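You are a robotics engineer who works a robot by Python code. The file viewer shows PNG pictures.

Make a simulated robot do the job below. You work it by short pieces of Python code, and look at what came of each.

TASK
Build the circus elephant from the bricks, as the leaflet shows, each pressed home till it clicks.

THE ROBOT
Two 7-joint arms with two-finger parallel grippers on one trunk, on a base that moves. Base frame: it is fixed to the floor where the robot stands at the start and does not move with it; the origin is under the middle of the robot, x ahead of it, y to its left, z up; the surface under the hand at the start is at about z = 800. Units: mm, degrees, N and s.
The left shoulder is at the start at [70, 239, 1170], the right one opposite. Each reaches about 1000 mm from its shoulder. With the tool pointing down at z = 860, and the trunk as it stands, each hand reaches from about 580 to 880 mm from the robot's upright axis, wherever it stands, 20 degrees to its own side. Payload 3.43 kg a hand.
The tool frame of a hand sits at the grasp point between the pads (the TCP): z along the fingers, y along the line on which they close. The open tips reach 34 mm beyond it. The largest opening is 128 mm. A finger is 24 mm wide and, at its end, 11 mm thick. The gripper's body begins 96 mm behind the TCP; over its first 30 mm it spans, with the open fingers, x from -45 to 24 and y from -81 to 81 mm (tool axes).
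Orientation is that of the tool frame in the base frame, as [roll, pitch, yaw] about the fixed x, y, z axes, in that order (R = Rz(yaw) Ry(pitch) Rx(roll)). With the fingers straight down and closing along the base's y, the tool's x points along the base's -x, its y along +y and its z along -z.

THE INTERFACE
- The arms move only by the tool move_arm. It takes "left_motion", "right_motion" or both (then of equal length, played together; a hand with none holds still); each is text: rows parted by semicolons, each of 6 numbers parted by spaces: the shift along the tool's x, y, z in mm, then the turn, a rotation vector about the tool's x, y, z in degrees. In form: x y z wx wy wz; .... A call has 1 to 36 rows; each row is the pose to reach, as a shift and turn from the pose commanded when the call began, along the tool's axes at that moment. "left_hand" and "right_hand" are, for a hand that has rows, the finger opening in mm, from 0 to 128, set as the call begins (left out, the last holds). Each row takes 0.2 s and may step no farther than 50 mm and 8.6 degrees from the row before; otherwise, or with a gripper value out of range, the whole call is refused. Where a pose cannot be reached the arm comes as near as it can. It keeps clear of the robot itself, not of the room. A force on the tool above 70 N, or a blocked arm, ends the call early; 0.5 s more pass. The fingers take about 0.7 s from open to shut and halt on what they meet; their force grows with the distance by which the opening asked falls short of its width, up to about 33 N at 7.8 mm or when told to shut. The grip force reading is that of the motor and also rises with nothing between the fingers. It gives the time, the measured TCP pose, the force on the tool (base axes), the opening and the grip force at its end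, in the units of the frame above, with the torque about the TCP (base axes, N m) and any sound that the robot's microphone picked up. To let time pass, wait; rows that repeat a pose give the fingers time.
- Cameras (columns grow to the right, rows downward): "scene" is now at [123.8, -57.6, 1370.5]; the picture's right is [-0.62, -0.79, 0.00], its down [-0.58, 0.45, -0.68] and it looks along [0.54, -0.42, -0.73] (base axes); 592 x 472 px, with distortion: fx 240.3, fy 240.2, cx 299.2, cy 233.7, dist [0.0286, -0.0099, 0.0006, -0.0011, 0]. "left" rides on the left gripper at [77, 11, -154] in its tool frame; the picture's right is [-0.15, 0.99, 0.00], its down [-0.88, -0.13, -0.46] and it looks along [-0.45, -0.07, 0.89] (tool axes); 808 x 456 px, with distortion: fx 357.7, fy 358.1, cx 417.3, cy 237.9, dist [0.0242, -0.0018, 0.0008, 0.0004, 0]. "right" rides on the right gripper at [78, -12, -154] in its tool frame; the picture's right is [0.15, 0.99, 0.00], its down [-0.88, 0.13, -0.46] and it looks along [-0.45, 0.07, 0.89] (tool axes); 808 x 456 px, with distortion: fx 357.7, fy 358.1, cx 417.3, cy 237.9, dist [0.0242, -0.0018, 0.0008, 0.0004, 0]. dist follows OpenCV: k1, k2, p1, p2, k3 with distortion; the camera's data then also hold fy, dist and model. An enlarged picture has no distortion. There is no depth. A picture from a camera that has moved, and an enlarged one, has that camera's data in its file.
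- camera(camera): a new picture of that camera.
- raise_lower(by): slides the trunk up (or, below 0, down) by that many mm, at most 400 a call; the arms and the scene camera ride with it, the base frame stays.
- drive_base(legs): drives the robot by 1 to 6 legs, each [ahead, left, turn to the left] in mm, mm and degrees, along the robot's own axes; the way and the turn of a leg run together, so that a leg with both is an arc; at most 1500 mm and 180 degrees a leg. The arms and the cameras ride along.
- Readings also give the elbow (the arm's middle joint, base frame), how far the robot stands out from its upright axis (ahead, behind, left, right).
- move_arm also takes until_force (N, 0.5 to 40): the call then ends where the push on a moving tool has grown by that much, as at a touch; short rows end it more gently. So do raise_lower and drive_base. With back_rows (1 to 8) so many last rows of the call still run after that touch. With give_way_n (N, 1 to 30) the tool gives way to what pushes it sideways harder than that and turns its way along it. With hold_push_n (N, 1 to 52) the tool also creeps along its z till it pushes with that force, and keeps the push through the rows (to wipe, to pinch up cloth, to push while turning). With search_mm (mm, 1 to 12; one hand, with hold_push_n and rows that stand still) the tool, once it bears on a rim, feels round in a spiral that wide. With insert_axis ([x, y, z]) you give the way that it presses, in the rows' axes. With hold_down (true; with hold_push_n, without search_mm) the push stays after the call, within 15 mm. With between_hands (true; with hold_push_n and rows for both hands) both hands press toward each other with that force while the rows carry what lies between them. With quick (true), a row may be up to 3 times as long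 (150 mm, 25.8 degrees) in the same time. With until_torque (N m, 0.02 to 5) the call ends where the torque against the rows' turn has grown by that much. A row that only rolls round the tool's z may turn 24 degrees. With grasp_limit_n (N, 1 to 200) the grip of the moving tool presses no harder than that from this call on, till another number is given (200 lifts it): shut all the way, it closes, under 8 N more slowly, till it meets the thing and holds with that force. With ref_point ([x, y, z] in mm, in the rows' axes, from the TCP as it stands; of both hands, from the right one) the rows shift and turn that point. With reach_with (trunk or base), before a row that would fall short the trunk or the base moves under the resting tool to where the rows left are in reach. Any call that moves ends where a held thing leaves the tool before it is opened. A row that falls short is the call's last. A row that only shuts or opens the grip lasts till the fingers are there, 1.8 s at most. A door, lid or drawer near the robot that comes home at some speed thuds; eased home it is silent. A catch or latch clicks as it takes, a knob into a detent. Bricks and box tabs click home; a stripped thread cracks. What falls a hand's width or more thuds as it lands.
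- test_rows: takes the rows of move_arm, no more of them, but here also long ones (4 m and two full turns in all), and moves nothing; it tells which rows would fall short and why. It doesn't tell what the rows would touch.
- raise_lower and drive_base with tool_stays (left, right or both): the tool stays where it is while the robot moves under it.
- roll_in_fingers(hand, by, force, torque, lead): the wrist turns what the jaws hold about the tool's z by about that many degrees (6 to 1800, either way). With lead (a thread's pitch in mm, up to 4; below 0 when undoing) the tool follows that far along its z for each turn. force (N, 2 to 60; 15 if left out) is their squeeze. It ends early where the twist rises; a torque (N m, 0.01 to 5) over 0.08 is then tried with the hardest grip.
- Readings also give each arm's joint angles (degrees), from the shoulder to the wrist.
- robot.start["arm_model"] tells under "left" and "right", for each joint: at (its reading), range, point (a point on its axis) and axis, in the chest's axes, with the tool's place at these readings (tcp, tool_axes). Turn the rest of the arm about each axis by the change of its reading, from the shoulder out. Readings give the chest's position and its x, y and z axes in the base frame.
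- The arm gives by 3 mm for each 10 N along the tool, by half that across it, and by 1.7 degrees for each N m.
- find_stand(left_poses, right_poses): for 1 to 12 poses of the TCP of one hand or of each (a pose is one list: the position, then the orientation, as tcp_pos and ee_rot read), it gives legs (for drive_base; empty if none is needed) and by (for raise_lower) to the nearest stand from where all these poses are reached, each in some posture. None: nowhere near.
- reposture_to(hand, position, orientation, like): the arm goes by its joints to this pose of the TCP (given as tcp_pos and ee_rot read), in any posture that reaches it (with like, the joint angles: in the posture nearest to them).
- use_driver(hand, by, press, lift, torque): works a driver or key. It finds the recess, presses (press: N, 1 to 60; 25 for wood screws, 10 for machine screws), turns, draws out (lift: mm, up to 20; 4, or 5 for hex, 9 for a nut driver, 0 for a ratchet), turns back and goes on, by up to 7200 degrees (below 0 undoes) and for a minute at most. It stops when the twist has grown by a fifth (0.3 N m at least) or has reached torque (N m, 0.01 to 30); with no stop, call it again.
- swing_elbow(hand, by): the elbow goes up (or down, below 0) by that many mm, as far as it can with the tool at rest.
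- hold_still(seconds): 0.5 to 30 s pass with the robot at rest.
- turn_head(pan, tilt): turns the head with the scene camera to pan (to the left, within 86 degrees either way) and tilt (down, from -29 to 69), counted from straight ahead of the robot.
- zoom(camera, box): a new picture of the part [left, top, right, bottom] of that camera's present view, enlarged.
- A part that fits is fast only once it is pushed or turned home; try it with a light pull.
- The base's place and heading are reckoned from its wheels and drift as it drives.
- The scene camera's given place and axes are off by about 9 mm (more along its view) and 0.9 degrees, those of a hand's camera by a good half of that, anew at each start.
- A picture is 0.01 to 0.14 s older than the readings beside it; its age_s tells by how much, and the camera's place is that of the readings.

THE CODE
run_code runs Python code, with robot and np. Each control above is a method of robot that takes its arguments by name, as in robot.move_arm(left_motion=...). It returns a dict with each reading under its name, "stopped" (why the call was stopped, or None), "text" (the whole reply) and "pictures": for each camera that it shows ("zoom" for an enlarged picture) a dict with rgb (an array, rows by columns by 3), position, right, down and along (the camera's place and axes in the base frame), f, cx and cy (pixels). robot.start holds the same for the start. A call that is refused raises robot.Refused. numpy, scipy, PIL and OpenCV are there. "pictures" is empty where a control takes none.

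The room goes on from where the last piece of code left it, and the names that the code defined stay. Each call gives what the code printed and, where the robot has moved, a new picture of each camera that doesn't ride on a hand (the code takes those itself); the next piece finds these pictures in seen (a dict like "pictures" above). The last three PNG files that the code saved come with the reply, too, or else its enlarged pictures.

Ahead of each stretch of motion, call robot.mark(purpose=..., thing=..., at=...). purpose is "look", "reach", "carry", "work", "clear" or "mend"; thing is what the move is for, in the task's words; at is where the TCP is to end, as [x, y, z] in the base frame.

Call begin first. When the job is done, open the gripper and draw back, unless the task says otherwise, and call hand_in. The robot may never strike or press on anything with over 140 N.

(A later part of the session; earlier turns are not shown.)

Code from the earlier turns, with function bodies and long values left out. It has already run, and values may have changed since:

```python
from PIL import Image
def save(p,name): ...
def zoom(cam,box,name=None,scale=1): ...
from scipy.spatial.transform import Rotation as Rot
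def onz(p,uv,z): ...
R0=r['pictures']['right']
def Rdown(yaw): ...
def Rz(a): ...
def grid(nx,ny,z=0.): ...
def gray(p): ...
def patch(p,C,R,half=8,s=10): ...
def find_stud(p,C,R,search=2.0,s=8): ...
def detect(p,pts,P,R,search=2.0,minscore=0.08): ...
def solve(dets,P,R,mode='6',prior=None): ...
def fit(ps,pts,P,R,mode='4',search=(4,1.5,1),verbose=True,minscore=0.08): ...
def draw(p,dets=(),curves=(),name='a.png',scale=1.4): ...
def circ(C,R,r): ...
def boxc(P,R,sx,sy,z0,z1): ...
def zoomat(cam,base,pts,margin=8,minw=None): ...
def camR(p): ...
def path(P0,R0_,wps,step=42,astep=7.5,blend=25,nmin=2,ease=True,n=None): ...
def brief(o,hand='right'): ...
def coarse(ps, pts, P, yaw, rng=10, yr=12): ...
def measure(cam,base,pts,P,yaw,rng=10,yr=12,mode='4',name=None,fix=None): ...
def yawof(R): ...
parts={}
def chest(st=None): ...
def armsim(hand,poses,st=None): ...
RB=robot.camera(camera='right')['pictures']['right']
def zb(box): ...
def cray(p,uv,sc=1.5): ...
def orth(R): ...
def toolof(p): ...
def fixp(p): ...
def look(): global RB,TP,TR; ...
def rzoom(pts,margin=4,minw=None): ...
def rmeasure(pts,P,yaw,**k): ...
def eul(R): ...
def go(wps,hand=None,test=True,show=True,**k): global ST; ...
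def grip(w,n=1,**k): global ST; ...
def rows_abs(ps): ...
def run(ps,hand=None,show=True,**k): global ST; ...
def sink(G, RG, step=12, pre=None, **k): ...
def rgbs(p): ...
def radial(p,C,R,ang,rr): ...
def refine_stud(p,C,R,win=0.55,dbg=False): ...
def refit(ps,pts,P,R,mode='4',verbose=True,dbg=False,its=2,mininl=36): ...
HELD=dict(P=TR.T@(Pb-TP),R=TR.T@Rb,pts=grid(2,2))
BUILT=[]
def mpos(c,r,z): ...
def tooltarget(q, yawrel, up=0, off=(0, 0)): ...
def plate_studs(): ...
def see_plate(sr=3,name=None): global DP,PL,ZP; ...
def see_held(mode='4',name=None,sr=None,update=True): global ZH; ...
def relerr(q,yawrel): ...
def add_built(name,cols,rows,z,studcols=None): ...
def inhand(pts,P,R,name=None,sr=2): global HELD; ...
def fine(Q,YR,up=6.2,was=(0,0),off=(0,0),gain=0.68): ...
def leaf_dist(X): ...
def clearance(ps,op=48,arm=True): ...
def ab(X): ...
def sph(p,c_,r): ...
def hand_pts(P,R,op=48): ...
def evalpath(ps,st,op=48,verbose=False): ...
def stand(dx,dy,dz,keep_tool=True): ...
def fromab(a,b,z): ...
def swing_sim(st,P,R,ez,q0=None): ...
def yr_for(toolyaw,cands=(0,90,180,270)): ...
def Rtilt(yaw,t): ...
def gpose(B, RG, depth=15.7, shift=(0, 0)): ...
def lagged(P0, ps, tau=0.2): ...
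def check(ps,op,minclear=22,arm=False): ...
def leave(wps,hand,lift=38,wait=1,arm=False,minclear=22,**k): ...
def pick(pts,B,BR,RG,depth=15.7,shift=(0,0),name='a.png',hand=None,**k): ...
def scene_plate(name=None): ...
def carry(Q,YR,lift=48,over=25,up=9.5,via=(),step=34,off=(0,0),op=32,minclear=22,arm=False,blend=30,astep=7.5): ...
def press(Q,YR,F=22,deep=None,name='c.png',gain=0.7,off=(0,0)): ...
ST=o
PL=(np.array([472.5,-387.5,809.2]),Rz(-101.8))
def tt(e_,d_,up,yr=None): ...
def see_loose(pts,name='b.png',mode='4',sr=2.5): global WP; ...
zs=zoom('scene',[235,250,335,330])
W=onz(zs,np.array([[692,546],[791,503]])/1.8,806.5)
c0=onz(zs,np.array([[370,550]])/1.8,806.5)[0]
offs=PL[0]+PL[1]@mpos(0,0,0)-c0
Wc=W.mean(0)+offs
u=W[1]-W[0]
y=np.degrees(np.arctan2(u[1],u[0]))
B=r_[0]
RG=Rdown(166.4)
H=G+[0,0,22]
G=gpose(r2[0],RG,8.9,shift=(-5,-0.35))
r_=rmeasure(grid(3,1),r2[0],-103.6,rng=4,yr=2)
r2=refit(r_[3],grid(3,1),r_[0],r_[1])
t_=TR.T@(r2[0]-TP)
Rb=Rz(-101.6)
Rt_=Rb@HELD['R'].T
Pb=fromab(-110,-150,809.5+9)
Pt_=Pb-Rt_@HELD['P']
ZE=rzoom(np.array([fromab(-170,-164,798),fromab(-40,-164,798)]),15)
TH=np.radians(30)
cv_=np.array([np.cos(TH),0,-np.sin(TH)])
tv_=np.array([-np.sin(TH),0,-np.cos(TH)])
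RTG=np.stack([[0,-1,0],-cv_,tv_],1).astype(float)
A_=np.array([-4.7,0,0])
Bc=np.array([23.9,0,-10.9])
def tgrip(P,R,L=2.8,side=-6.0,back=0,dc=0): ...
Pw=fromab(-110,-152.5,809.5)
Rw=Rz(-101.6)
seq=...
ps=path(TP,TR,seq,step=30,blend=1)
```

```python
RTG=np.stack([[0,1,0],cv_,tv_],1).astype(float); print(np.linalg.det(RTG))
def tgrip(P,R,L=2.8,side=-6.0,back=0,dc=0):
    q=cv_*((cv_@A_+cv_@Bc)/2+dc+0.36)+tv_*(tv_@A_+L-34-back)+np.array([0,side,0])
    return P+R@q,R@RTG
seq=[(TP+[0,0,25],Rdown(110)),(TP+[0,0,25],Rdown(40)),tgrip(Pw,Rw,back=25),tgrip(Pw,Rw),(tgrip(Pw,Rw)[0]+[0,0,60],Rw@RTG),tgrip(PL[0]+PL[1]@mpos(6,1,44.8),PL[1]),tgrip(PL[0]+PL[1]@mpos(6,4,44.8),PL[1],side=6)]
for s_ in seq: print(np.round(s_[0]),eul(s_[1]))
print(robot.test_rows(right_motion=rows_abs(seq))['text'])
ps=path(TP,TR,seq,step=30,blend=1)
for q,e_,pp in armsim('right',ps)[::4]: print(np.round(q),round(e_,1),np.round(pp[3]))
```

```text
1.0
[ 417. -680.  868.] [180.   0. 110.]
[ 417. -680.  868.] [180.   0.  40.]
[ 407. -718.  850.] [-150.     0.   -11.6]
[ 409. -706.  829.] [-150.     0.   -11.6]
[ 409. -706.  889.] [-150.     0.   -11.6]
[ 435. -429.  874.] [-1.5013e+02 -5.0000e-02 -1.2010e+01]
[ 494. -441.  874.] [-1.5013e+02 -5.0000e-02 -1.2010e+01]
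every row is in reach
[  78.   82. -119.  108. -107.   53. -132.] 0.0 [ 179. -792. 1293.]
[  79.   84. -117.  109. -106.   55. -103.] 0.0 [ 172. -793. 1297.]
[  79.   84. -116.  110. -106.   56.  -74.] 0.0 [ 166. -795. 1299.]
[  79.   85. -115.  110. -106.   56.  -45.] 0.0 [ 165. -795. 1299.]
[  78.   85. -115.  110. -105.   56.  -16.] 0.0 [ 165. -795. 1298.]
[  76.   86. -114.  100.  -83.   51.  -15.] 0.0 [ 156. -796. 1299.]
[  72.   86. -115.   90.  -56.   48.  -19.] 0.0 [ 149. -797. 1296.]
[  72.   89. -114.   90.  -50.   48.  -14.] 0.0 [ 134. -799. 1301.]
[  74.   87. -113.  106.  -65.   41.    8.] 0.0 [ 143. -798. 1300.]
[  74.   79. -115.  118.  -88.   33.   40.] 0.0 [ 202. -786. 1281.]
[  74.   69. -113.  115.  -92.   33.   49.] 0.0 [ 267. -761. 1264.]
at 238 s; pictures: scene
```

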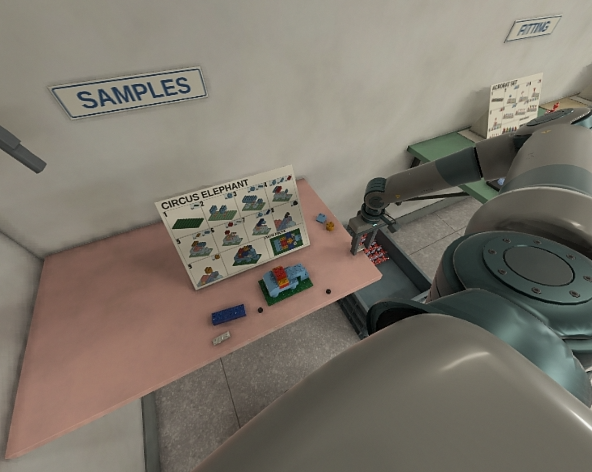

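```python
look(); save(RB,'a.png'); print(TP,eul(TR)); print(HELD)
print('A_',A_,'Bc',Bc,'cv',cv_,'tv',tv_); print(RTG)
sc=robot.camera(camera='scene')['pictures']['scene']; Image.fromarray(sc['rgb']).resize((1184,944),Image.LANCZOS).save('b.png')
print(parts); print(BUILT)
```

```text
[ 416.58596795 -679.76265243  842.87476626] [-1.7994e+02 -1.6000e-01  1.6816e+02]
{'P': array([-5.3561102 , -0.33440103, 25.14806746]), 'R': array([[ 8.93607293e-05, -9.99990011e-01,  4.46877520e-03],
       [-9.99995789e-01, -7.63970070e-05,  2.90104303e-03],
       [-2.90067265e-03, -4.46901562e-03, -9.99985807e-01]]), 'pts': array([[-16.,   0.,   0.],
       [  0.,   0.,   0.],
       [ 16.,   0.,   0.]])}
A_ [-4.7  0.   0. ] Bc [ 23.9   0.  -10.9] cv [ 0.8660254  0.        -0.5      ] tv [-0.5        0.        -0.8660254]
[[ 0.         0.8660254 -0.5      ]
 [ 1.         0.         0.       ]
 [ 0.        -0.5       -0.8660254]]
{'rndL': (array([ 566.21576017, -136.28999295,  827.22209223]), np.float64(-20.185434989655672)), 'b26L': (array([ 553.47815707, -233.68359472,  821.60173386]), np.float64(-105.18581221336733)), 'dark': (array([ 493.95703197, -190.69180873,  821.51811036]), np.float64(-110.2555781201277)), 'white1': (array([ 449.24824379, -135.5153743 ,  813.08426502]), np.float64(-97.94685629293403)), 'white2': (array([ 392.30435528, -322.23538692,  812.10663034]), np.float64(-102.08856110717458)), 'b22': (array([ 490.62012471, -520.7781917 ,  824.97384962]), np.float64(-11.607044004422166)), 'b26R': (array([ 504.1666278 , -594.01180508,  824.93410881]), np.float64(-6.7441494632778785)), 'slope4': (array([ 358.81295651, -611.81505417,  824.59541989]), np.float64(-3.576781623834569)), 'b24': (array([ 448.89220242, -661.97721795,  824.7352181 ]), np.float64(-11.364302449420327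)), 'ornd': (array([ 566.91300697, -672.07088488,  821.84264323]), np.float64(-14.818096041793465)), 'rndA': (array([ 409.8, -530.9,  824.6]), 74.27), 'rndB': (array([ 355.5, -541.4,  824.5]), 76.9), 'rndH': (array([ 807.70671971, -555.46469541,  821.63738188]), np.float64(3.692139739204957)), 'o22': (array([ 797.33020778, -488.43708673,  823.12092889]), np.float64(-14.370181938289457)), 'red24': (array([ 622.91136753, -616.45375326,  822.18920366]), np.float64(-5.7234076811082515)), 'b12': (array([ 709.7106743, -716.2225405,  822.3      ]), np.float64(-25.55586831920411)), 'slope2': (array([ 625.1853057 , -682.08685235,  822.3       ]), np.float64(19.092492035569542)), 'oplate': (array([ 733.48546671, -660.46764395,  808.84556601]), np.float64(-64.04436318850395)), 'red22': (array([ 819.64101145, -429.38236405,  821.80007486]), np.float64(-12.747757508395216)), 'spareblue': (array([ 826.77923727, -655.69583761,  822.02060335]), np.float64(33.56649223525935))}
[{'name': 'leg', 'cells': [(1, 3), (1, 4), (2, 3), (2, 4)], 'z': 19.2, 'studs': [(1, 3), (1, 4), (2, 3), (2, 4)]}, {'name': 'leg', 'cells': [(5, 3), (5, 4), (6, 3), (6, 4)], 'z': 19.2, 'studs': [(5, 3), (5, 4), (6, 3), (6, 4)]}, {'name': 'leg', 'cells': [(1, 1), (1, 2), (2, 1), (2, 2)], 'z': 19.2, 'studs': [(1, 1), (1, 2), (2, 1), (2, 2)]}, {'name': 'leg', 'cells': [(5, 1), (5, 2), (6, 1), (6, 2)], 'z': 19.2, 'studs': [(5, 1), (5, 2), (6, 1), (6, 2)]}, {'name': 'tip', 'cells': [(8, 2), (8, 3), (9, 2), (9, 3)], 'z': 19.2, 'studs': [(8, 2), (8, 3), (9, 2), (9, 3)]}, {'name': 'body far', 'cells': [(1, 3), (1, 4), (2, 3), (2, 4), (3, 3), (3, 4), (4, 3), (4, 4), (5, 3), (5, 4), (6, 3), (6, 4)], 'z': 38.4, 'studs': [(1, 3), (1, 4), (2, 3), (2, 4), (3, 3), (3, 4), (4, 3), (4, 4), (5, 3), (5, 4), (6, 3), (6, 4)]}, {'name':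 'body near', 'cells': [(1, 1), (1, 2), (2, 1), (2, 2), (3, 1), (3, 2), (4, 1), (4, 2), (5, 1), (5, 2), (6, 1), (6, 2)], 'z': 38.4, 'studs': [(1, 1), (1, 2), (2, 1), (2, 2), (3, 1), (3, 2), (4, 1), (4, 2), (5, 1), (5, 2), (6, 1), (6, 2)]}, {'name': 'trunk', 'cells': [(8, 2), (8, 3)], 'z': 38.4, 'studs': [(8, 2), (8, 3)]}, {'name': 'rump', 'cells': [(1, 1), (1, 2), (1, 3), (1, 4), (2, 1), (2, 2), (2, 3), (2, 4)], 'z': 57.6, 'studs': [(2, 1), (2, 2), (2, 3), (2, 4)]}, {'name': 'red24', 'cells': [(3, 1), (3, 2), (3, 3), (3, 4), (4, 1), (4, 2), (4, 3), (4, 4)], 'z': 57.6, 'studs': [(3, 1), (3, 2), (3, 3), (3, 4), (4, 1), (4, 2), (4, 3), (4, 4)]}, {'name': 'oplate', 'cells': [(3, 1), (3, 2), (3, 3), (3, 4), (4, 1), (4, 2), (4, 3), (4, 4)], 'z': 64.0, 'studs': [(3, 1), (3, 2), (3, 3), (3, 4), (4, 1), (4, 2), (4, 3), (4, 4)]}, {'name': 'head', 'cells': [(5, 2), (5, 3), (6, 2), (6, 3), (7, 2), (7, 3), (8, 2), (8, 3)], 'z': 57.6, 'studs': [(5, 2), (5, 3), (6, 2), (6, 3), (7, 2), (7, 3), (8, 2), (8, 3)]}, {'name': 'red22', 'cells': [(3, 2), (3, 3), (4, 2), (4, 3)], 'z': 83.2, 'studs': [(3, 2), (3, 3), (4, 2), (4, 3)]}]
at 238 s; pictures: a.png, b.png
```

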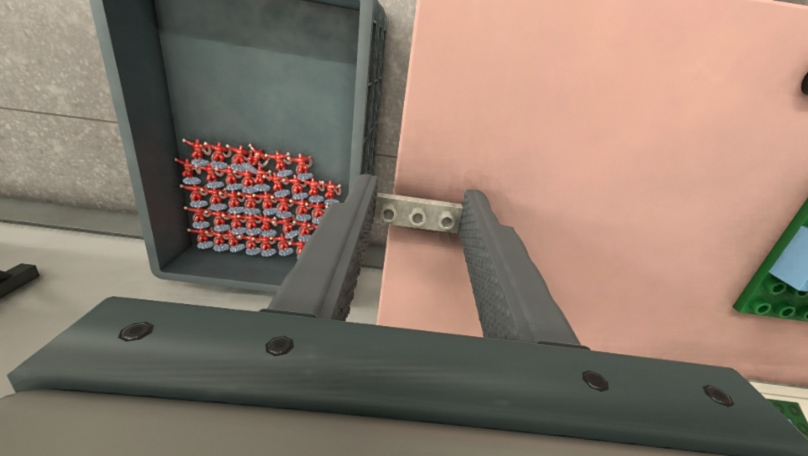

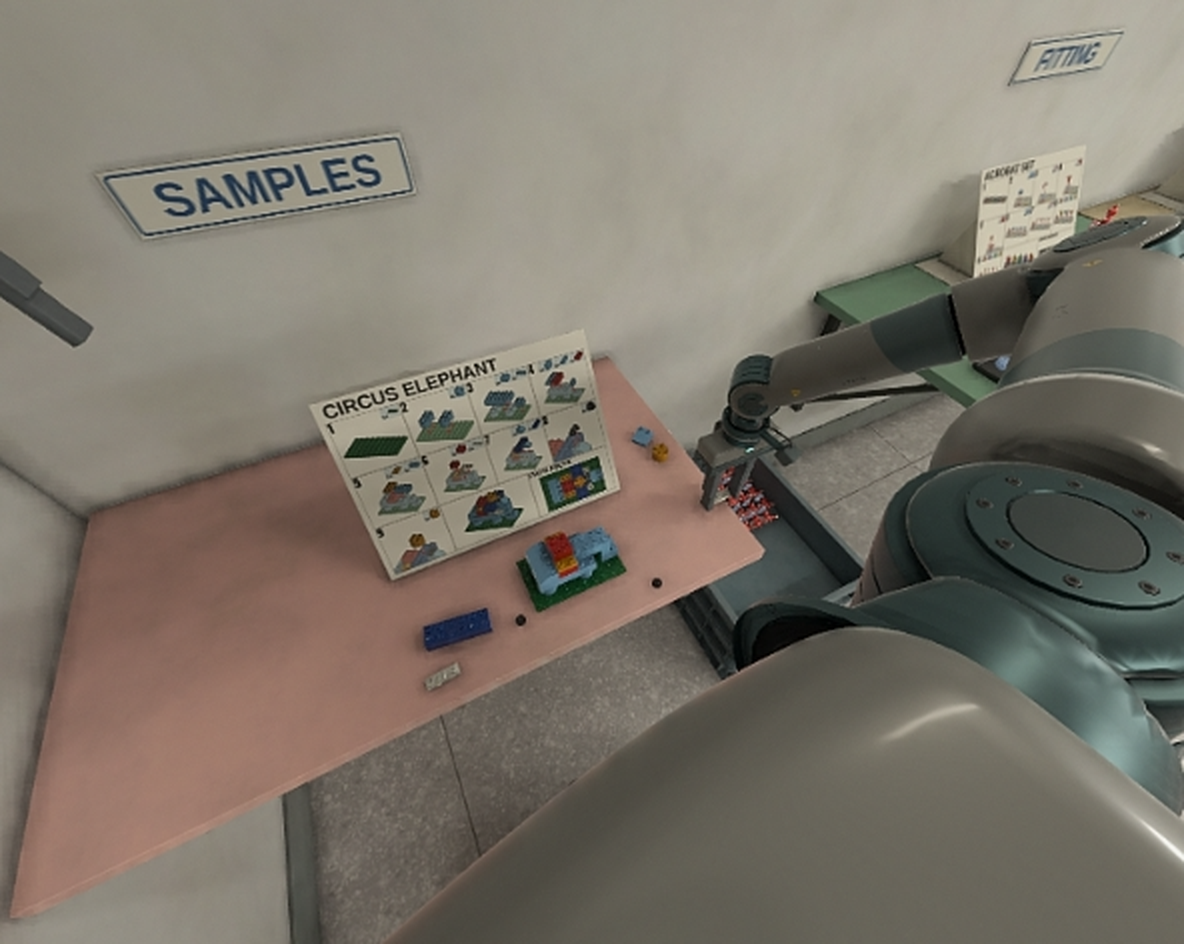

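```python
see_held(sr=1.5)
Pw=fromab(-110,-152.5,809.5); Rw=Rz(-101.6)
Pn=TP+TR@HELD['P']; Rn=TR@HELD['R']; print('now',Pn,eul(Rn),'target',Pw, ab(Pn) if callable(ab) else '')
Rg=Rw@HELD['R'].T; print(eul(Rg))
Rg=Rdown(eul(Rg)[2]); Gp=Pw-Rg@HELD['P']; print(Gp)
robot.mark(purpose='mend',thing='white 1x3 plate (near tusk)',at=[float(round(x)) for x in Gp])
o=run([(Gp+[0,0,h],Rg) for h in (5,2.5,0.5,-1.0,-2.5)],until_force=3)
see_held(sr=1.5,name='a.png'); Pn=TP+TR@HELD['P']; print(Pn,ab(Pn))
```

```text
held n=3 in tool [-5.36 -0.33 25.15] moved [-0. -0.  0.] [ 0. -0. -0.]
now [ 421.68775429 -681.20181044  817.70835149] [ 1.0000e-01 -2.3000e-01 -1.0184e+02] target [ 419.80467249 -683.50804467  809.5       ] [[-108.6 -149.9  817.7]]
[179.83  -0.26 168.4 ]
[ 414.62284703 -682.10296406  834.65198333]
t 239.4 pos [414.6, -682.8, 834.1] rot [-180.0, -0.1, 168.6] F [0.4, 0.0, 0.6] T [0.02, -0.01, -0.01] open 47.0 grip 33.2 q [77, 82, -120, 108, -108, 51, -136] stopped None
  >> right joints allow a turn about the tool's z of: [310.0, -30.0]
  >> stops so far: 1
   cam-tool [ 413.44 -682.75  834.76] [179.99  -0.18 168.7 ] err [-1.19 -0.64  2.61] [0.04 0.17 0.3 ]
held n=3 in tool [-5.35 -0.33 25.13] moved [ 0.01 -0.   -0.02] [ 0.  0. -0.]
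[ 418.54165498 -684.10438957  809.61628559] [[-111.1 -153.3  809.6]]
at 239 s; pictures: scene, a.png
```

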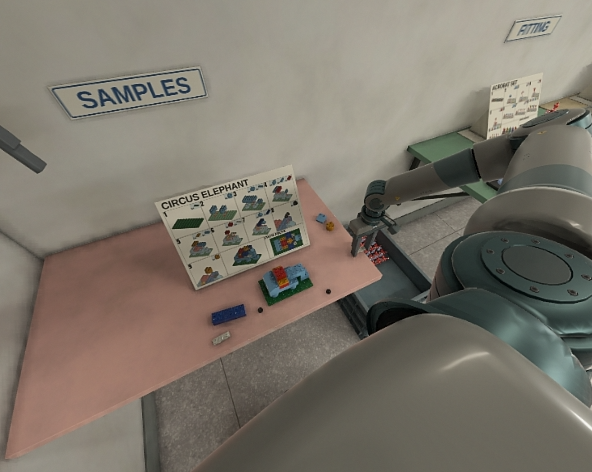

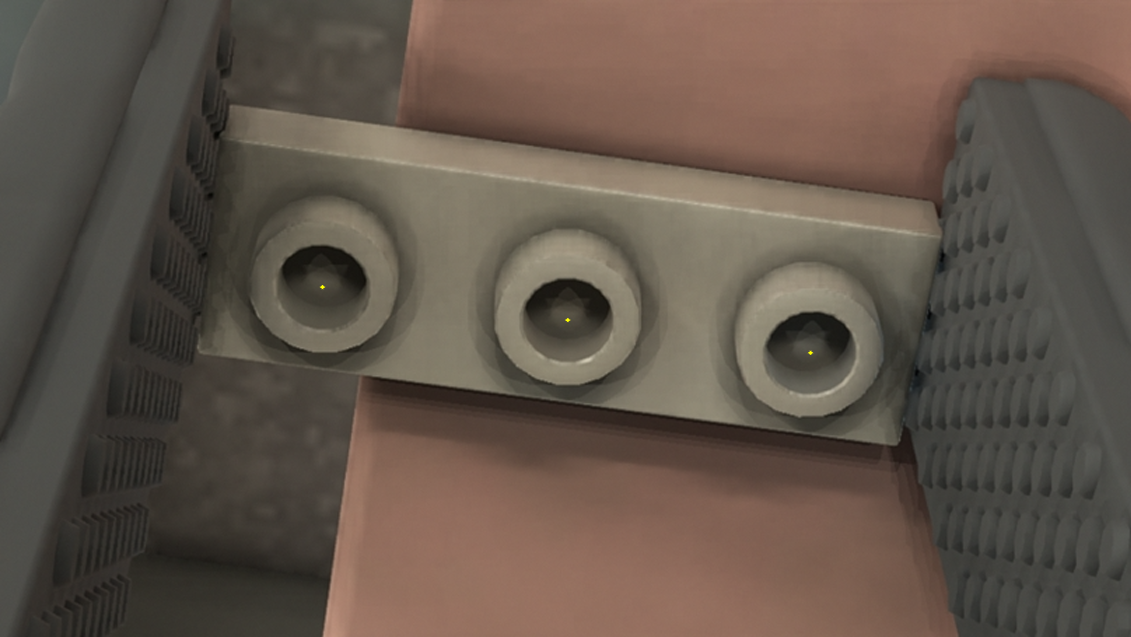

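```python
print(ST['text'][-600:])
Pw=TP+TR@HELD['P']; Rw=Rz(eul(TR@HELD['R'])[2]); print(Pw,eul(Rw))
Gh,RGh=tgrip(Pw,Rw,back=22); print(Gh,eul(RGh))
def fpts(P,R,op):
    q=np.array([[x,s*(op/2+t),z] for x in (-12,0,12) for s in (-1,1) for t in (0,11) for z in (34,20)])
    return P+q@R.T
tiltv=Rot.from_matrix(RGh@Rdown(-11.4).T).as_rotvec(); print(np.degrees(tiltv))
def Rmix(yaw,fr): return Rot.from_rotvec(tiltv*fr).as_matrix()@Rdown(yaw)
wps=[(TP+[0,0,30],Rmix(150,0.0)),(TP+[0,-4,36],Rmix(100,0.15)),((TP+Gh)/2+[0,0,24],Rmix(40,0.55)),(Gh,RGh)]
ps=[(TP+[0,0,0.3],TR.copy())]*2+[(TP+[0,0,h],TR) for h in (4,13,22)]+path(TP+[0,0,22],TR,wps,astep=8.2)
print(len(ps))
for P,R in ps:
    f=fpts(P,R,56); l=(f-Pw)@Rw; ontab=l[:,0]<30
    print(np.round(P),eul(R),'min z over table/plate',np.round(l[ontab,2].min(),1))
print(robot.test_rows(right_motion=rows_abs(ps))['text'])
```

```text
0.1, 168.6]
right_wrist_force: [0.4, 0.0, 0.6]
right_wrist_torque: [0.02, -0.01, -0.01]
right_opening: 47.0
right_grip_force: 33.2
right_joint angles: [77.2, 82.2, -119.5, 108.0, -107.8, 51.0, -135.9]
right_elbow: [178.3, -790.4, 1291.5]
right joints allow a turn about the tool's z of: [310.0, -30.0]
trunk travel left (down, up): [-806.0, 134.0]
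robot x, y, heading: [25.9, -131.2, -0.1]
stands out: [787.0, 299.0, 468.0, 734.0]
chest position: [31.5, -134.3, 1325.5]
chest axes: [[1.0, 0.0017, -0.0037], [-0.0017, 1.0, 0.0014], [0.0037, -0.0014, 1.0]]
head pan, tilt: [-37.9, 50.0]
stops so far: 1
[ 418.54165498 -684.10438957  809.61628559] [   0.      0.   -101.31]
[ 405.73588141 -717.5389282   847.95425543] [-150.      0.    -11.31]
[29.41278633 -5.90662189  0.08793438]
29
[ 413. -683.  835.] [179.99  -0.18 168.7 ] min z over table/plate -8.6
[ 413. -683.  835.] [179.99  -0.18 168.7 ] min z over table/plate -8.6
[ 413. -683.  839.] [179.99  -0.18 168.7 ] min z over table/plate -4.9
[ 413. -683.  848.] [179.99  -0.18 168.7 ] min z over table/plate 4.1
[ 413. -683.  857.] [179.99  -0.18 168.7 ] min z over table/plate 13.1
[ 413. -683.  859.] [ 1.8000e+02 -1.3000e-01  1.6383e+02] min z over table/plate 15.2
[ 413. -683.  862.] [ 1.7995e+02 -1.1000e-01  1.5572e+02] min z over table/plate 18.4
[ 413. -683.  864.] [179.66  -0.37 147.62] min z over table/plate 20.4
[ 413. -684.  866.] [179.29  -0.83 139.54] min z over table/plate 21.8
[ 413. -684.  867.] [178.94  -1.41 131.46] min z over table/plate 22.5
[ 413. -685.  868.] [178.65  -2.1  123.4 ] min z over table/plate 23.3
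[ 413. -686.  869.] [178.54  -3.01 115.35] min z over table/plate 23.8
[ 413. -687.  869.] [178.71  -4.16 107.31] min z over table/plate 24.1
[ 413. -688.  869.] [179.17  -5.47  99.29] min z over table/plate 24.2
[ 413. -689.  869.] [179.93  -6.86  91.26] min z over table/plate 24.4
[ 412. -691.  869.] [-178.99   -8.27   83.22] min z over table/plate 23.3
[ 412. -692.  868.] [-177.62   -9.6    75.13] min z over table/plate 21.8
[ 411. -694.  868.] [-175.93  -10.8    67.01] min z over table/plate 19.9
[ 411. -696.  867.] [-173.88  -11.72   58.84] min z over table/plate 17.6
[ 410. -698.  866.] [-171.42  -12.26   50.65] min z over table/plate 16.6
[ 410. -700.  864.] [-168.68  -12.36   42.49] min z over table/plate 14.6
[ 409. -702.  863.] [-165.72  -11.97   34.41] min z over table/plate 13.8
[ 409. -705.  861.] [-162.66  -11.08   26.47] min z over table/plate 13.3
[ 408. -707.  858.] [-159.6    -9.66   18.73] min z over table/plate 9.8
[ 407. -710.  856.] [-156.63   -7.76   11.25] min z over table/plate 24.8
[ 407. -712.  853.] [-154.02   -5.51    3.9 ] min z over table/plate 24.4
[ 406. -715.  851.] [-151.85   -2.99   -3.37] min z over table/plate 23.8
[ 406. -717.  849.] [-150.53   -0.97   -8.79] min z over table/plate 23.2
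[ 406. -718.  848.] [-150.      0.    -11.31] min z over table/plate 22.9
every row is in reach
at 239 s; pictures: scene
```

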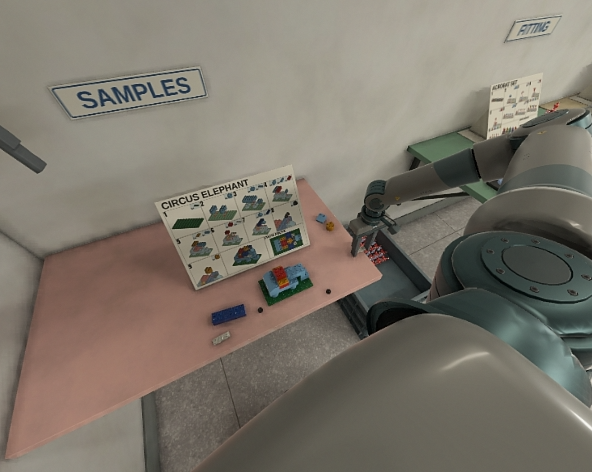

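```python
wps=[(TP+[0,0,32],Rmix(150,0.0)),(TP+[0,-4,42],Rmix(100,0.15)),((TP+Gh)/2+[0,-4,32],Rmix(40,0.55)),(Gh,RGh)]
ps=[(TP+[0,0,0.3],TR.copy())]*2+[(TP+[0,0,h],TR) for h in (4,13,22)]+path(TP+[0,0,22],TR,wps,astep=8.2)
check(ps,56,22,arm=True)
robot.mark(purpose='reach',thing='white 1x3 plate (near tusk), by its middle stud and free end',at=[float(round(x)) for x in tgrip(Pw,Rw)[0]])
o=run(ps,hand=56)
pts13=grid(3,1)
Pw2,Rw2,d,z=rmeasure(pts13,Pw,eul(Rw)[2],rng=6,yr=8,name='a.png'); Pw2,Rw2,d=refit(z,pts13,Pw2,Rw2,'4')
save(RB,'b.png')
```

```text
rows 29 leaflet clearance 154 forearm 227 wall 364
t 245.9 pos [407.2, -717.1, 845.5] rot [-149.8, -0.1, -11.4] F [-0.2, -0.1, 0.3] T [0.02, 0.01, -0.02] open 56.1 grip 0.1 q [75, 87, -121, 87, -45, 46, -20] stopped None
  >> right joints allow a turn about the tool's z of: [190.0, -150.0]
  >> stops so far: 1
   cam-tool [ 407.01 -714.14  846.83] [-1.4982e+02 -1.0000e-01 -1.1250e+01] err [ 1.27  3.4  -1.12] [ 0.16 -0.13  0.06]
fit n=3 rms=0.05px rad=2.97 [ 420.17 -679.9   809.79] [   0.      0.   -101.19]
refit n=3 rms=0.05px [ 420.27 -679.99  809.87] [   0.      0.   -101.19]
at 246 s; pictures: scene, a.png, b.png
```

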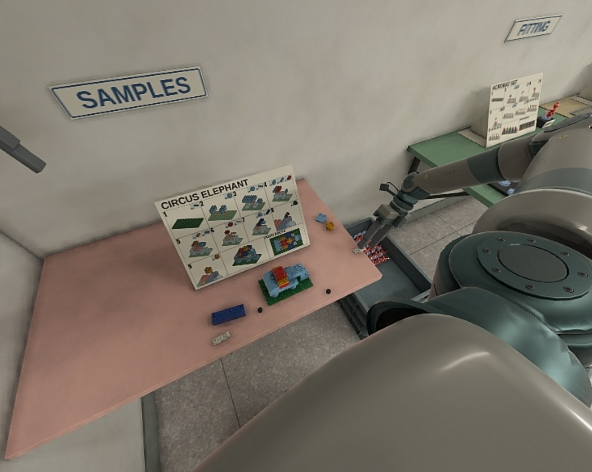

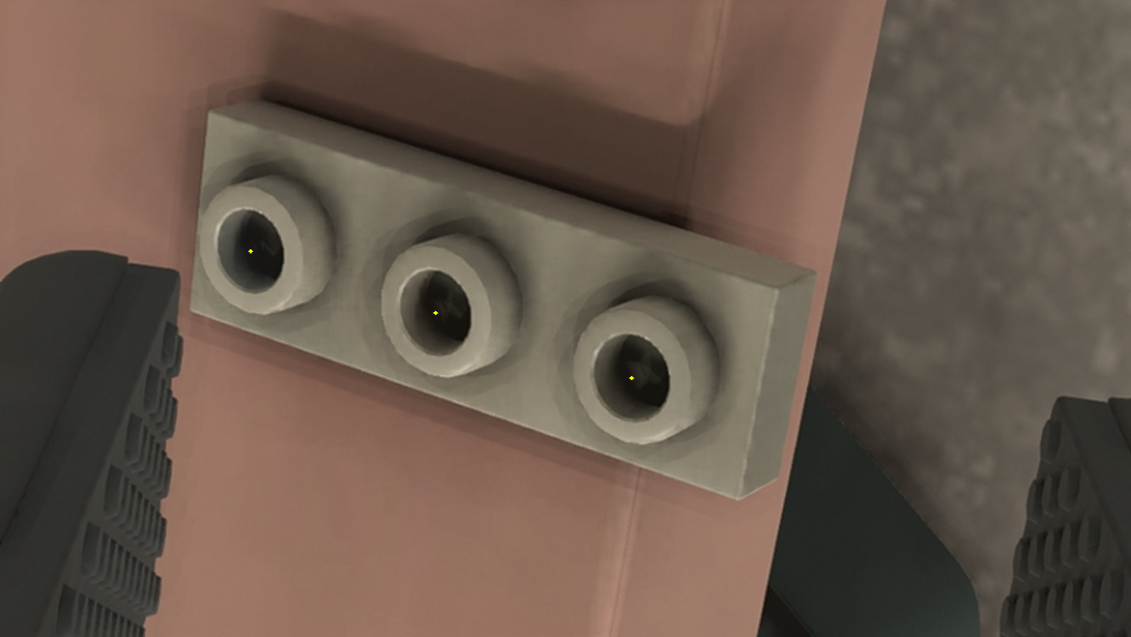

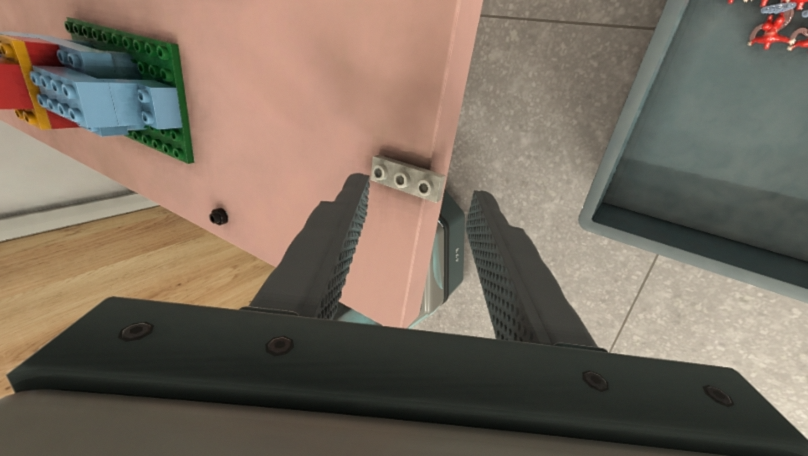

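```python
def ray(p,uv):
    d=p['along']+p['right']*(uv[0]-p['cx'])/p['f']+p['down']*(uv[1]-p['cy'])/p['f']; return d/np.linalg.norm(d)
def onplane(p,uv,P0,n):
    d=ray(p,uv); return p['position']+d*((P0-p['position'])@n)/(d@n)
for uv in [(712,70),(692,190),(642,480),(620,620)]:
    W=onplane(z,np.array(uv)/1.4,Pw2-[0,0,11.5],np.array([0,0,1.])); print(np.round(Rw2.T@(W-Pw2),1))
for uv in [(178,272),(1057,398)]:
    W=onplane(z,np.array(uv)/1.4,TP+TR@[12,0,0],TR[:,0]); print('tip',np.round(TR.T@(W-TP),2))
# plate outline
box=np.array([[-23.9,-7.9,-4.5],[23.9,-7.9,-4.5],[23.9,7.9,-4.5],[-23.9,7.9,-4.5],[-23.9,-7.9,-4.5]])
cur=[Pw2+box@Rw2.T,Pw2+(box+[0,0,-6.4])@Rw2.T]
for s in (-1,1):
    cur.append(TP+np.array([[12,s*28,10],[12,s*28,34],[12,s*39,34],[-12,s*39,34],[-12,s*28,34],[12,s*28,34]])@TR.T)
draw(z,d,cur,name='a.png')
```

```text
[ 12.6  18.7 -11.5]
[ 12.6  10.2 -11.5]
[ 12.5 -11.7 -11.5]
[ 12.7 -23.  -11.5]
tip [ 12.   -29.17  33.18]
tip [12.   28.28 32.97]
at 246 s; pictures: a.png
```

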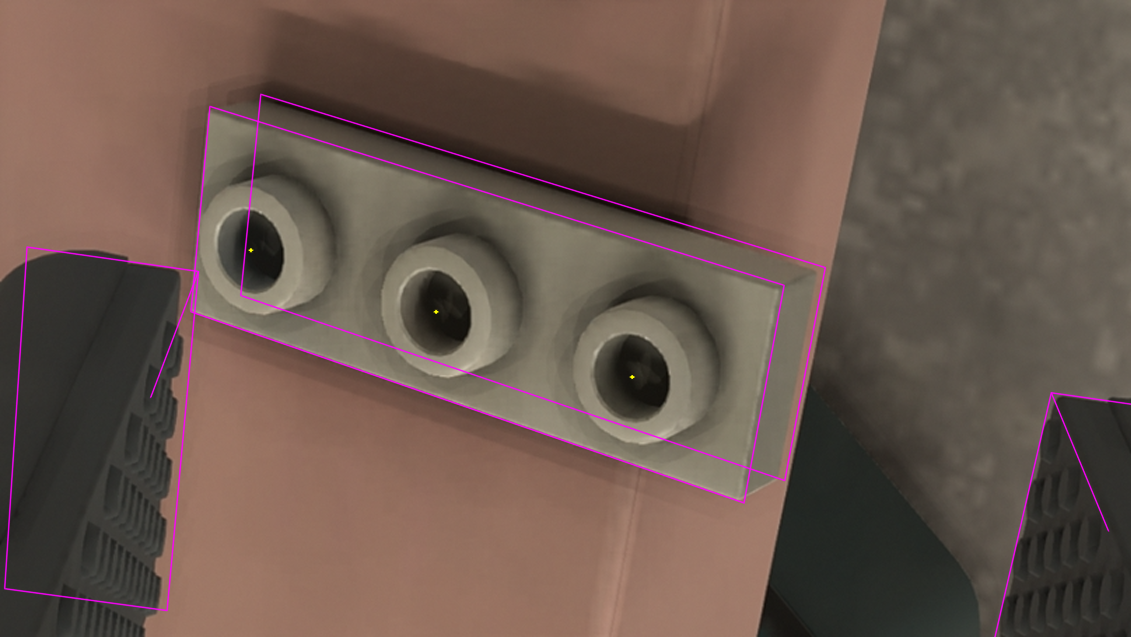

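```python
Pw,Rw=Pw2,Rw2
def tg_err(P,R,side):
    G,RG=tgrip(P,R,side=side); e=RG.T@(TP-G); w=np.degrees(Rot.from_matrix(RG.T@TR).as_rotvec()); print('tool vs grip (tool axes)',np.round(e,2),'deg',np.round(w,2)); return e,w
def see_white(name='a.png',mode='4',sr=2.5):
    global Pw,Rw,ZW
    ZW=rzoom(Pw+pts13@Rw.T,22)
    P,R,d=fit(ZW,pts13,Pw,Rw,mode,search=(sr,1),verbose=False); Pw,Rw,d=refit(ZW,pts13,P,R,mode)
    op=ST['right_opening']/2
    cur=[TP+np.array([[12,s*op,10],[12,s*op,34],[12,s*(op+11),34],[-12,s*(op+11),34],[-12,s*op,34],[12,s*op,34]])@TR.T for s in (-1,1)]
    draw(ZW,d,cur,name=name)
tg_err(Pw,Rw,-6)
ps=[tgrip(Pw,Rw,back=b) for b in (19,14,9,6)]
o=run(ps,hand=38)
see_white(); tg_err(Pw,Rw,-6)
```

```text
tool vs grip (tool axes) [ -0.38   1.36 -21.2 ] deg [0.18 0.12 0.  ]
t 247.0 pos [406.3, -708.0, 835.5] rot [-149.8, 0.1, -11.3] F [-0.6, -0.4, -0.5] T [0.04, -0.01, 0.01] open 37.8 grip 0.0 q [73, 85, -122, 87, -44, 44, -21] stopped None
  >> right joints allow a turn about the tool's z of: [190.0, -150.0]
  >> stops so far: 1
   cam-tool [ 408.12 -704.81  835.92] [-1.4989e+02  3.0000e-02 -1.1280e+01] err [-0.97  0.79  1.57] [ 0.12  0.01 -0.1 ]
refit n=2 rms=0.00px [ 420.61 -679.36  810.99] [   0.      0.   -101.17]
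tool vs grip (tool axes) [-1.32 -0.14 -6.43] deg [0.11 0.03 0.11]
at 247 s; pictures: scene, a.png
```

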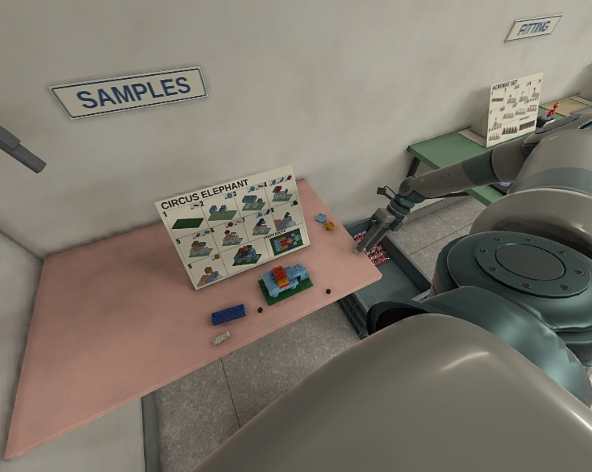

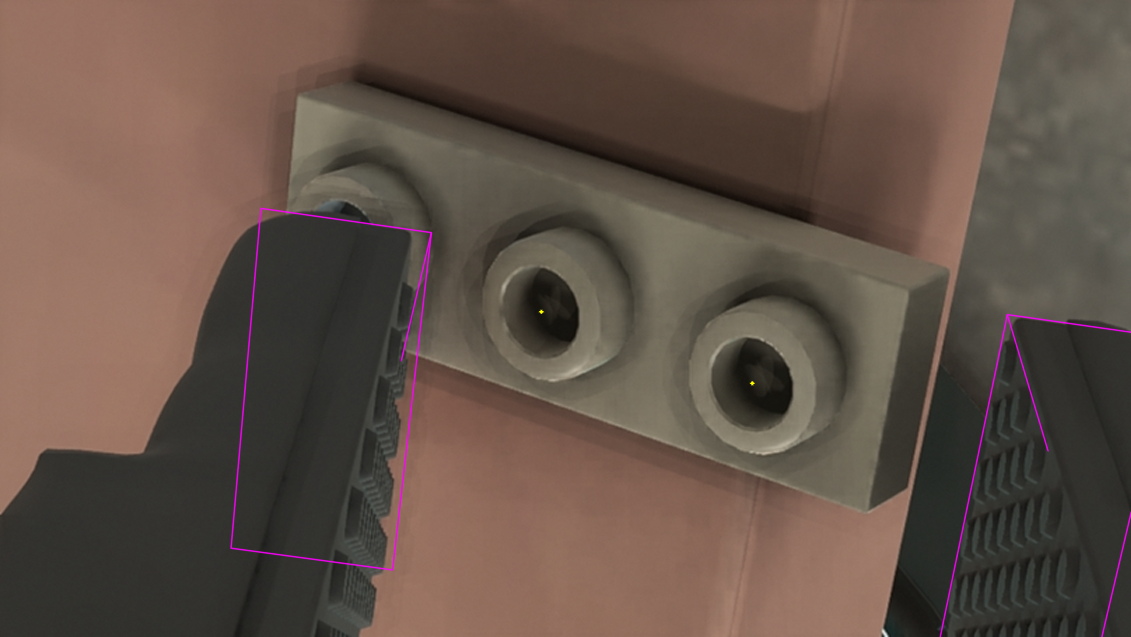

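```python
ps=[tgrip(Pw,Rw,back=b) for b in (4.5,2,0.1,0.1)]
o=run(ps)
see_white(); tg_err(Pw,Rw,-6)
```

```text
t 248.0 pos [410.4, -704.8, 829.0] rot [-149.8, 0.0, -11.4] F [-0.5, -1.1, 0.5] T [0.0, -0.02, 0.02] open 37.8 grip 0.0 q [73, 84, -122, 86, -43, 43, -21] stopped None
  >> right joints allow a turn about the tool's z of: [190.0, -150.0]
  >> stops so far: 1
   cam-tool [ 409.88 -702.39  830.74] [-1.498e+02 -4.000e-02 -1.133e+01] err [-0.13 -0.31  0.37] [ 0.19 -0.07 -0.16]
refit n=2 rms=0.00px [ 419.55 -679.46  810.82] [   0.      0.   -101.12]
tool vs grip (tool axes) [ 0.93 -0.25 -0.58] deg [0.2  0.13 0.16]
at 248 s; pictures: scene, a.png
```

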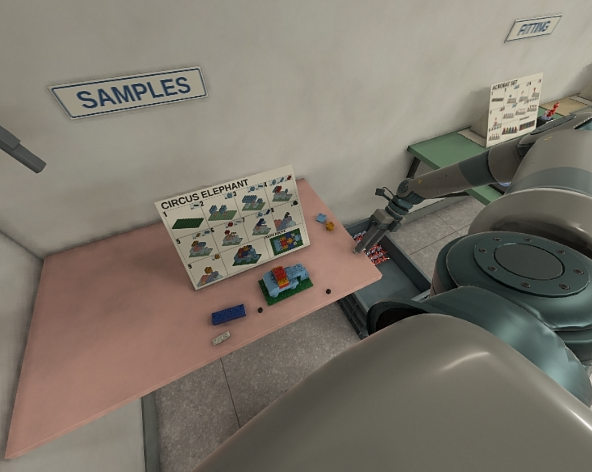

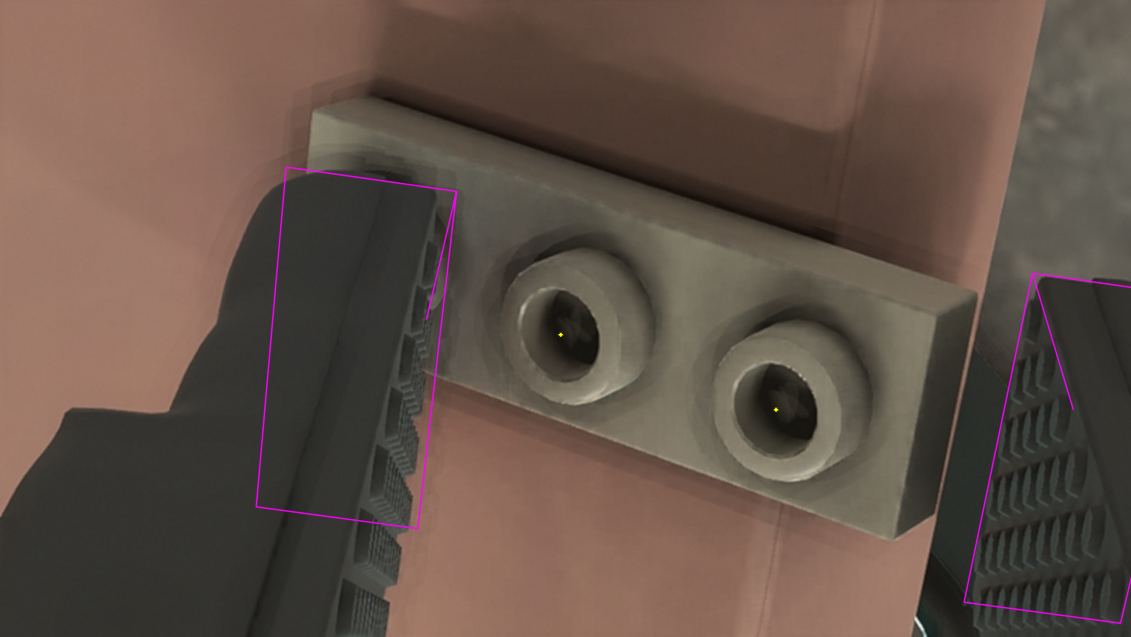

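```python
G,RG=tgrip(Pw,Rw,back=-0.15,dc=0.1,side=-5.8)
o=run([(G,TR.copy())]*2)
see_white(); e,w=tg_err(Pw,Rw,-6)
```

```text
t 248.4 pos [408.6, -705.3, 829.5] rot [-149.8, 0.0, -11.4] F [-0.6, -0.2, 1.4] T [0.08, -0.01, -0.04] open 37.9 grip 0.0 q [72, 84, -122, 86, -43, 43, -22] stopped None
  >> right joints allow a turn about the tool's z of: [200.0, -150.0]
  >> stops so far: 1
   cam-tool [ 409.57 -701.31  831.19] [-149.8     0.    -11.39] err [0.4  0.88 1.26] [ 0.01  0.04 -0.06]
refit n=2 rms=0.00px [ 419.71 -678.82  811.95] [   0.      0.   -101.21]
tool vs grip (tool axes) [ 0.43 -0.2   0.18] deg [0.2  0.09 0.15]
at 248 s; pictures: scene, a.png
```

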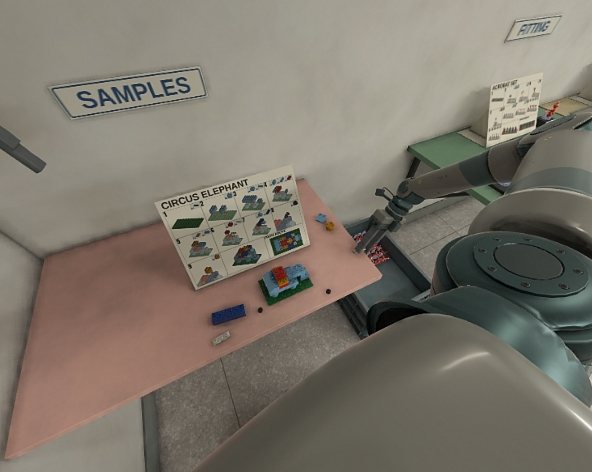

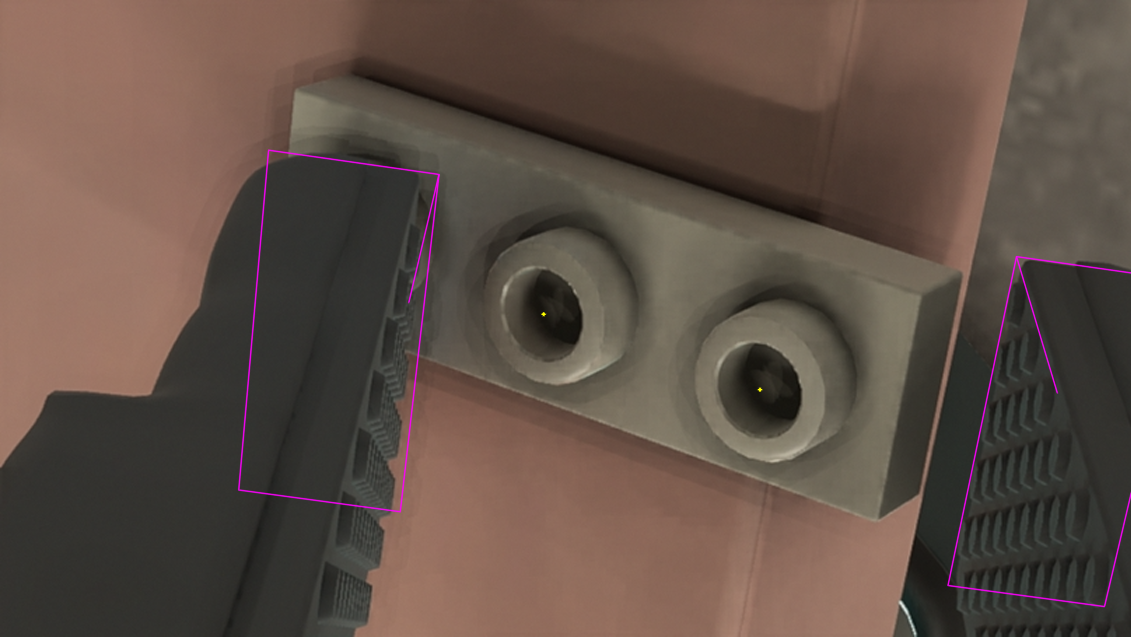

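```python
o=grip(0,grasp_limit_n=12)
see_white(); e,w=tg_err(Pw,Rw,-6)
```

```text
t 249.9 pos [408.6, -705.1, 829.5] rot [-149.9, 0.0, -11.4] F [0.4, 0.1, 0.7] T [0.03, -0.02, -0.03] open 29.1 grip 9.8 q [72, 84, -122, 86, -43, 43, -21] stopped None
  >> right joints allow a turn about the tool's z of: [200.0, -150.0]
  >> stops so far: 1
refit n=2 rms=0.00px [ 419.5  -680.11  810.75] [   0.      0.   -101.24]
tool vs grip (tool axes) [0.11 0.1  0.29] deg [0.1  0.1  0.14]
at 250 s; pictures: scene, a.png
```

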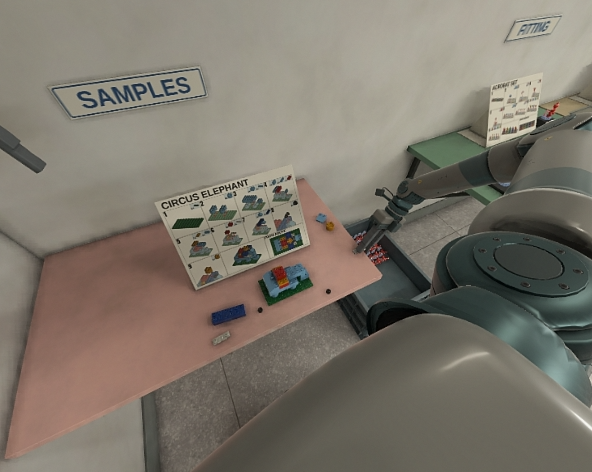

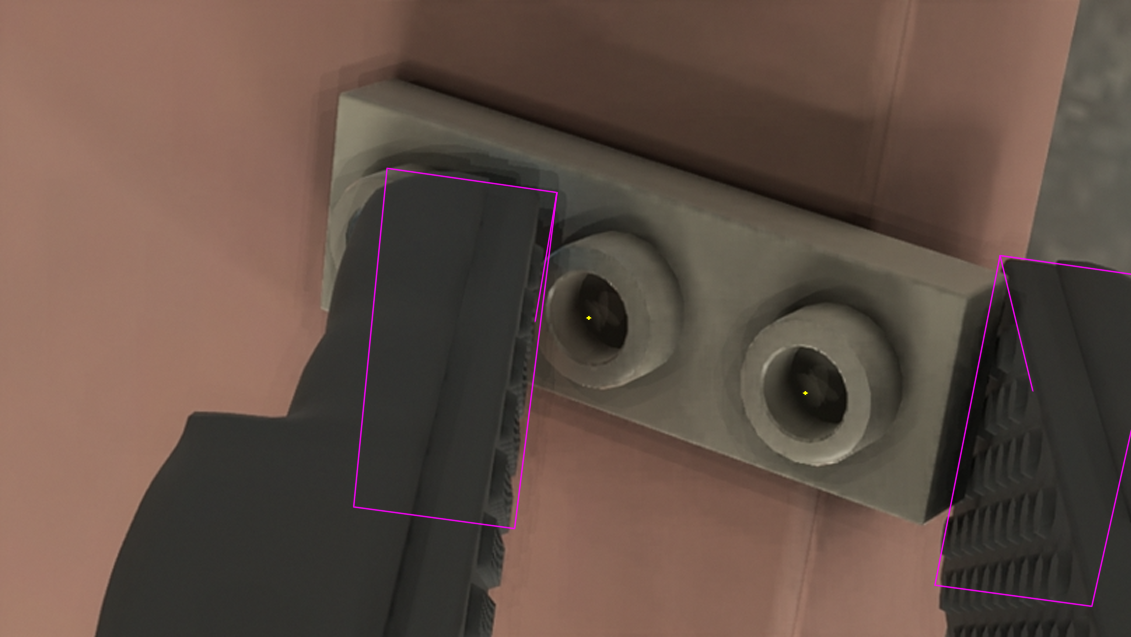

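```python
HELD=dict(P=TR.T@(Pw-TP),R=TR.T@Rw,pts=pts13[1:] if pts13[0,0]<0 else pts13[:2])
print(HELD)
Q=mpos(6,1,44.8); YR=0
Pt_,Rt_=tooltarget(Q,YR); print(Pt_,eul(Rt_))
robot.mark(purpose='carry',thing='white 1x3 plate (near tusk)',at=[float(round(x)) for x in Pt_])
def held_outline(name='a.png',z=None):
    P=TP+TR@HELD['P']; R=TR@HELD['R']; z=z or rzoom(P+pts13@R.T,22)
    cur=[P+box@R.T,P+(box+[0,0,-6.4])@R.T]
    draw(z,[],cur,name=name); return z
z0=held_outline('a.png')
o=run([(TP+[0,0,h],TR) for h in (0,2,9,17)]+[(TP+[0,3,22],TR)],hand=0,grasp_limit_n=200)
z1=held_outline('b.png'); see_held(update=False)
```

```text
{'P': array([  5.81021342, -11.46198274,  28.59004189]), 'R': array([[ 2.93782865e-03,  9.99995631e-01,  3.27301185e-04],
       [ 8.65159838e-01, -2.37756328e-03, -5.01490580e-01],
       [-5.01487611e-01,  1.75646123e-03, -8.65163043e-01]]), 'pts': array([[ 0.,  0.,  0.],
       [16.,  0.,  0.]])}
[ 435.54202336 -428.550497    873.79470872] [-1.5003e+02 -7.0000e-02 -1.2180e+01]
t 251.4 pos [408.6, -703.1, 850.7] rot [-149.9, 0.1, -11.3] F [-0.5, 0.1, 0.7] T [-0.04, 0.02, 0.01] open 28.3 grip 33.1 q [75, 87, -120, 89, -47, 45, -17] stopped None
  >> right joints allow a turn about the tool's z of: [190.0, -150.0]
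  >> stops so far: 1
   cam-tool [ 408.47 -698.85  850.82] [-1.4987e+02  9.0000e-02 -1.1270e+01] err [-0.54  0.88 -0.91] [0.06 0.1  0.14]
held n=2 in tool [  5.65 -11.44  28.97] moved [-0.16  0.02  0.38] [0. 0. 0.]
at 251 s; pictures: scene, a.png, b.png
```

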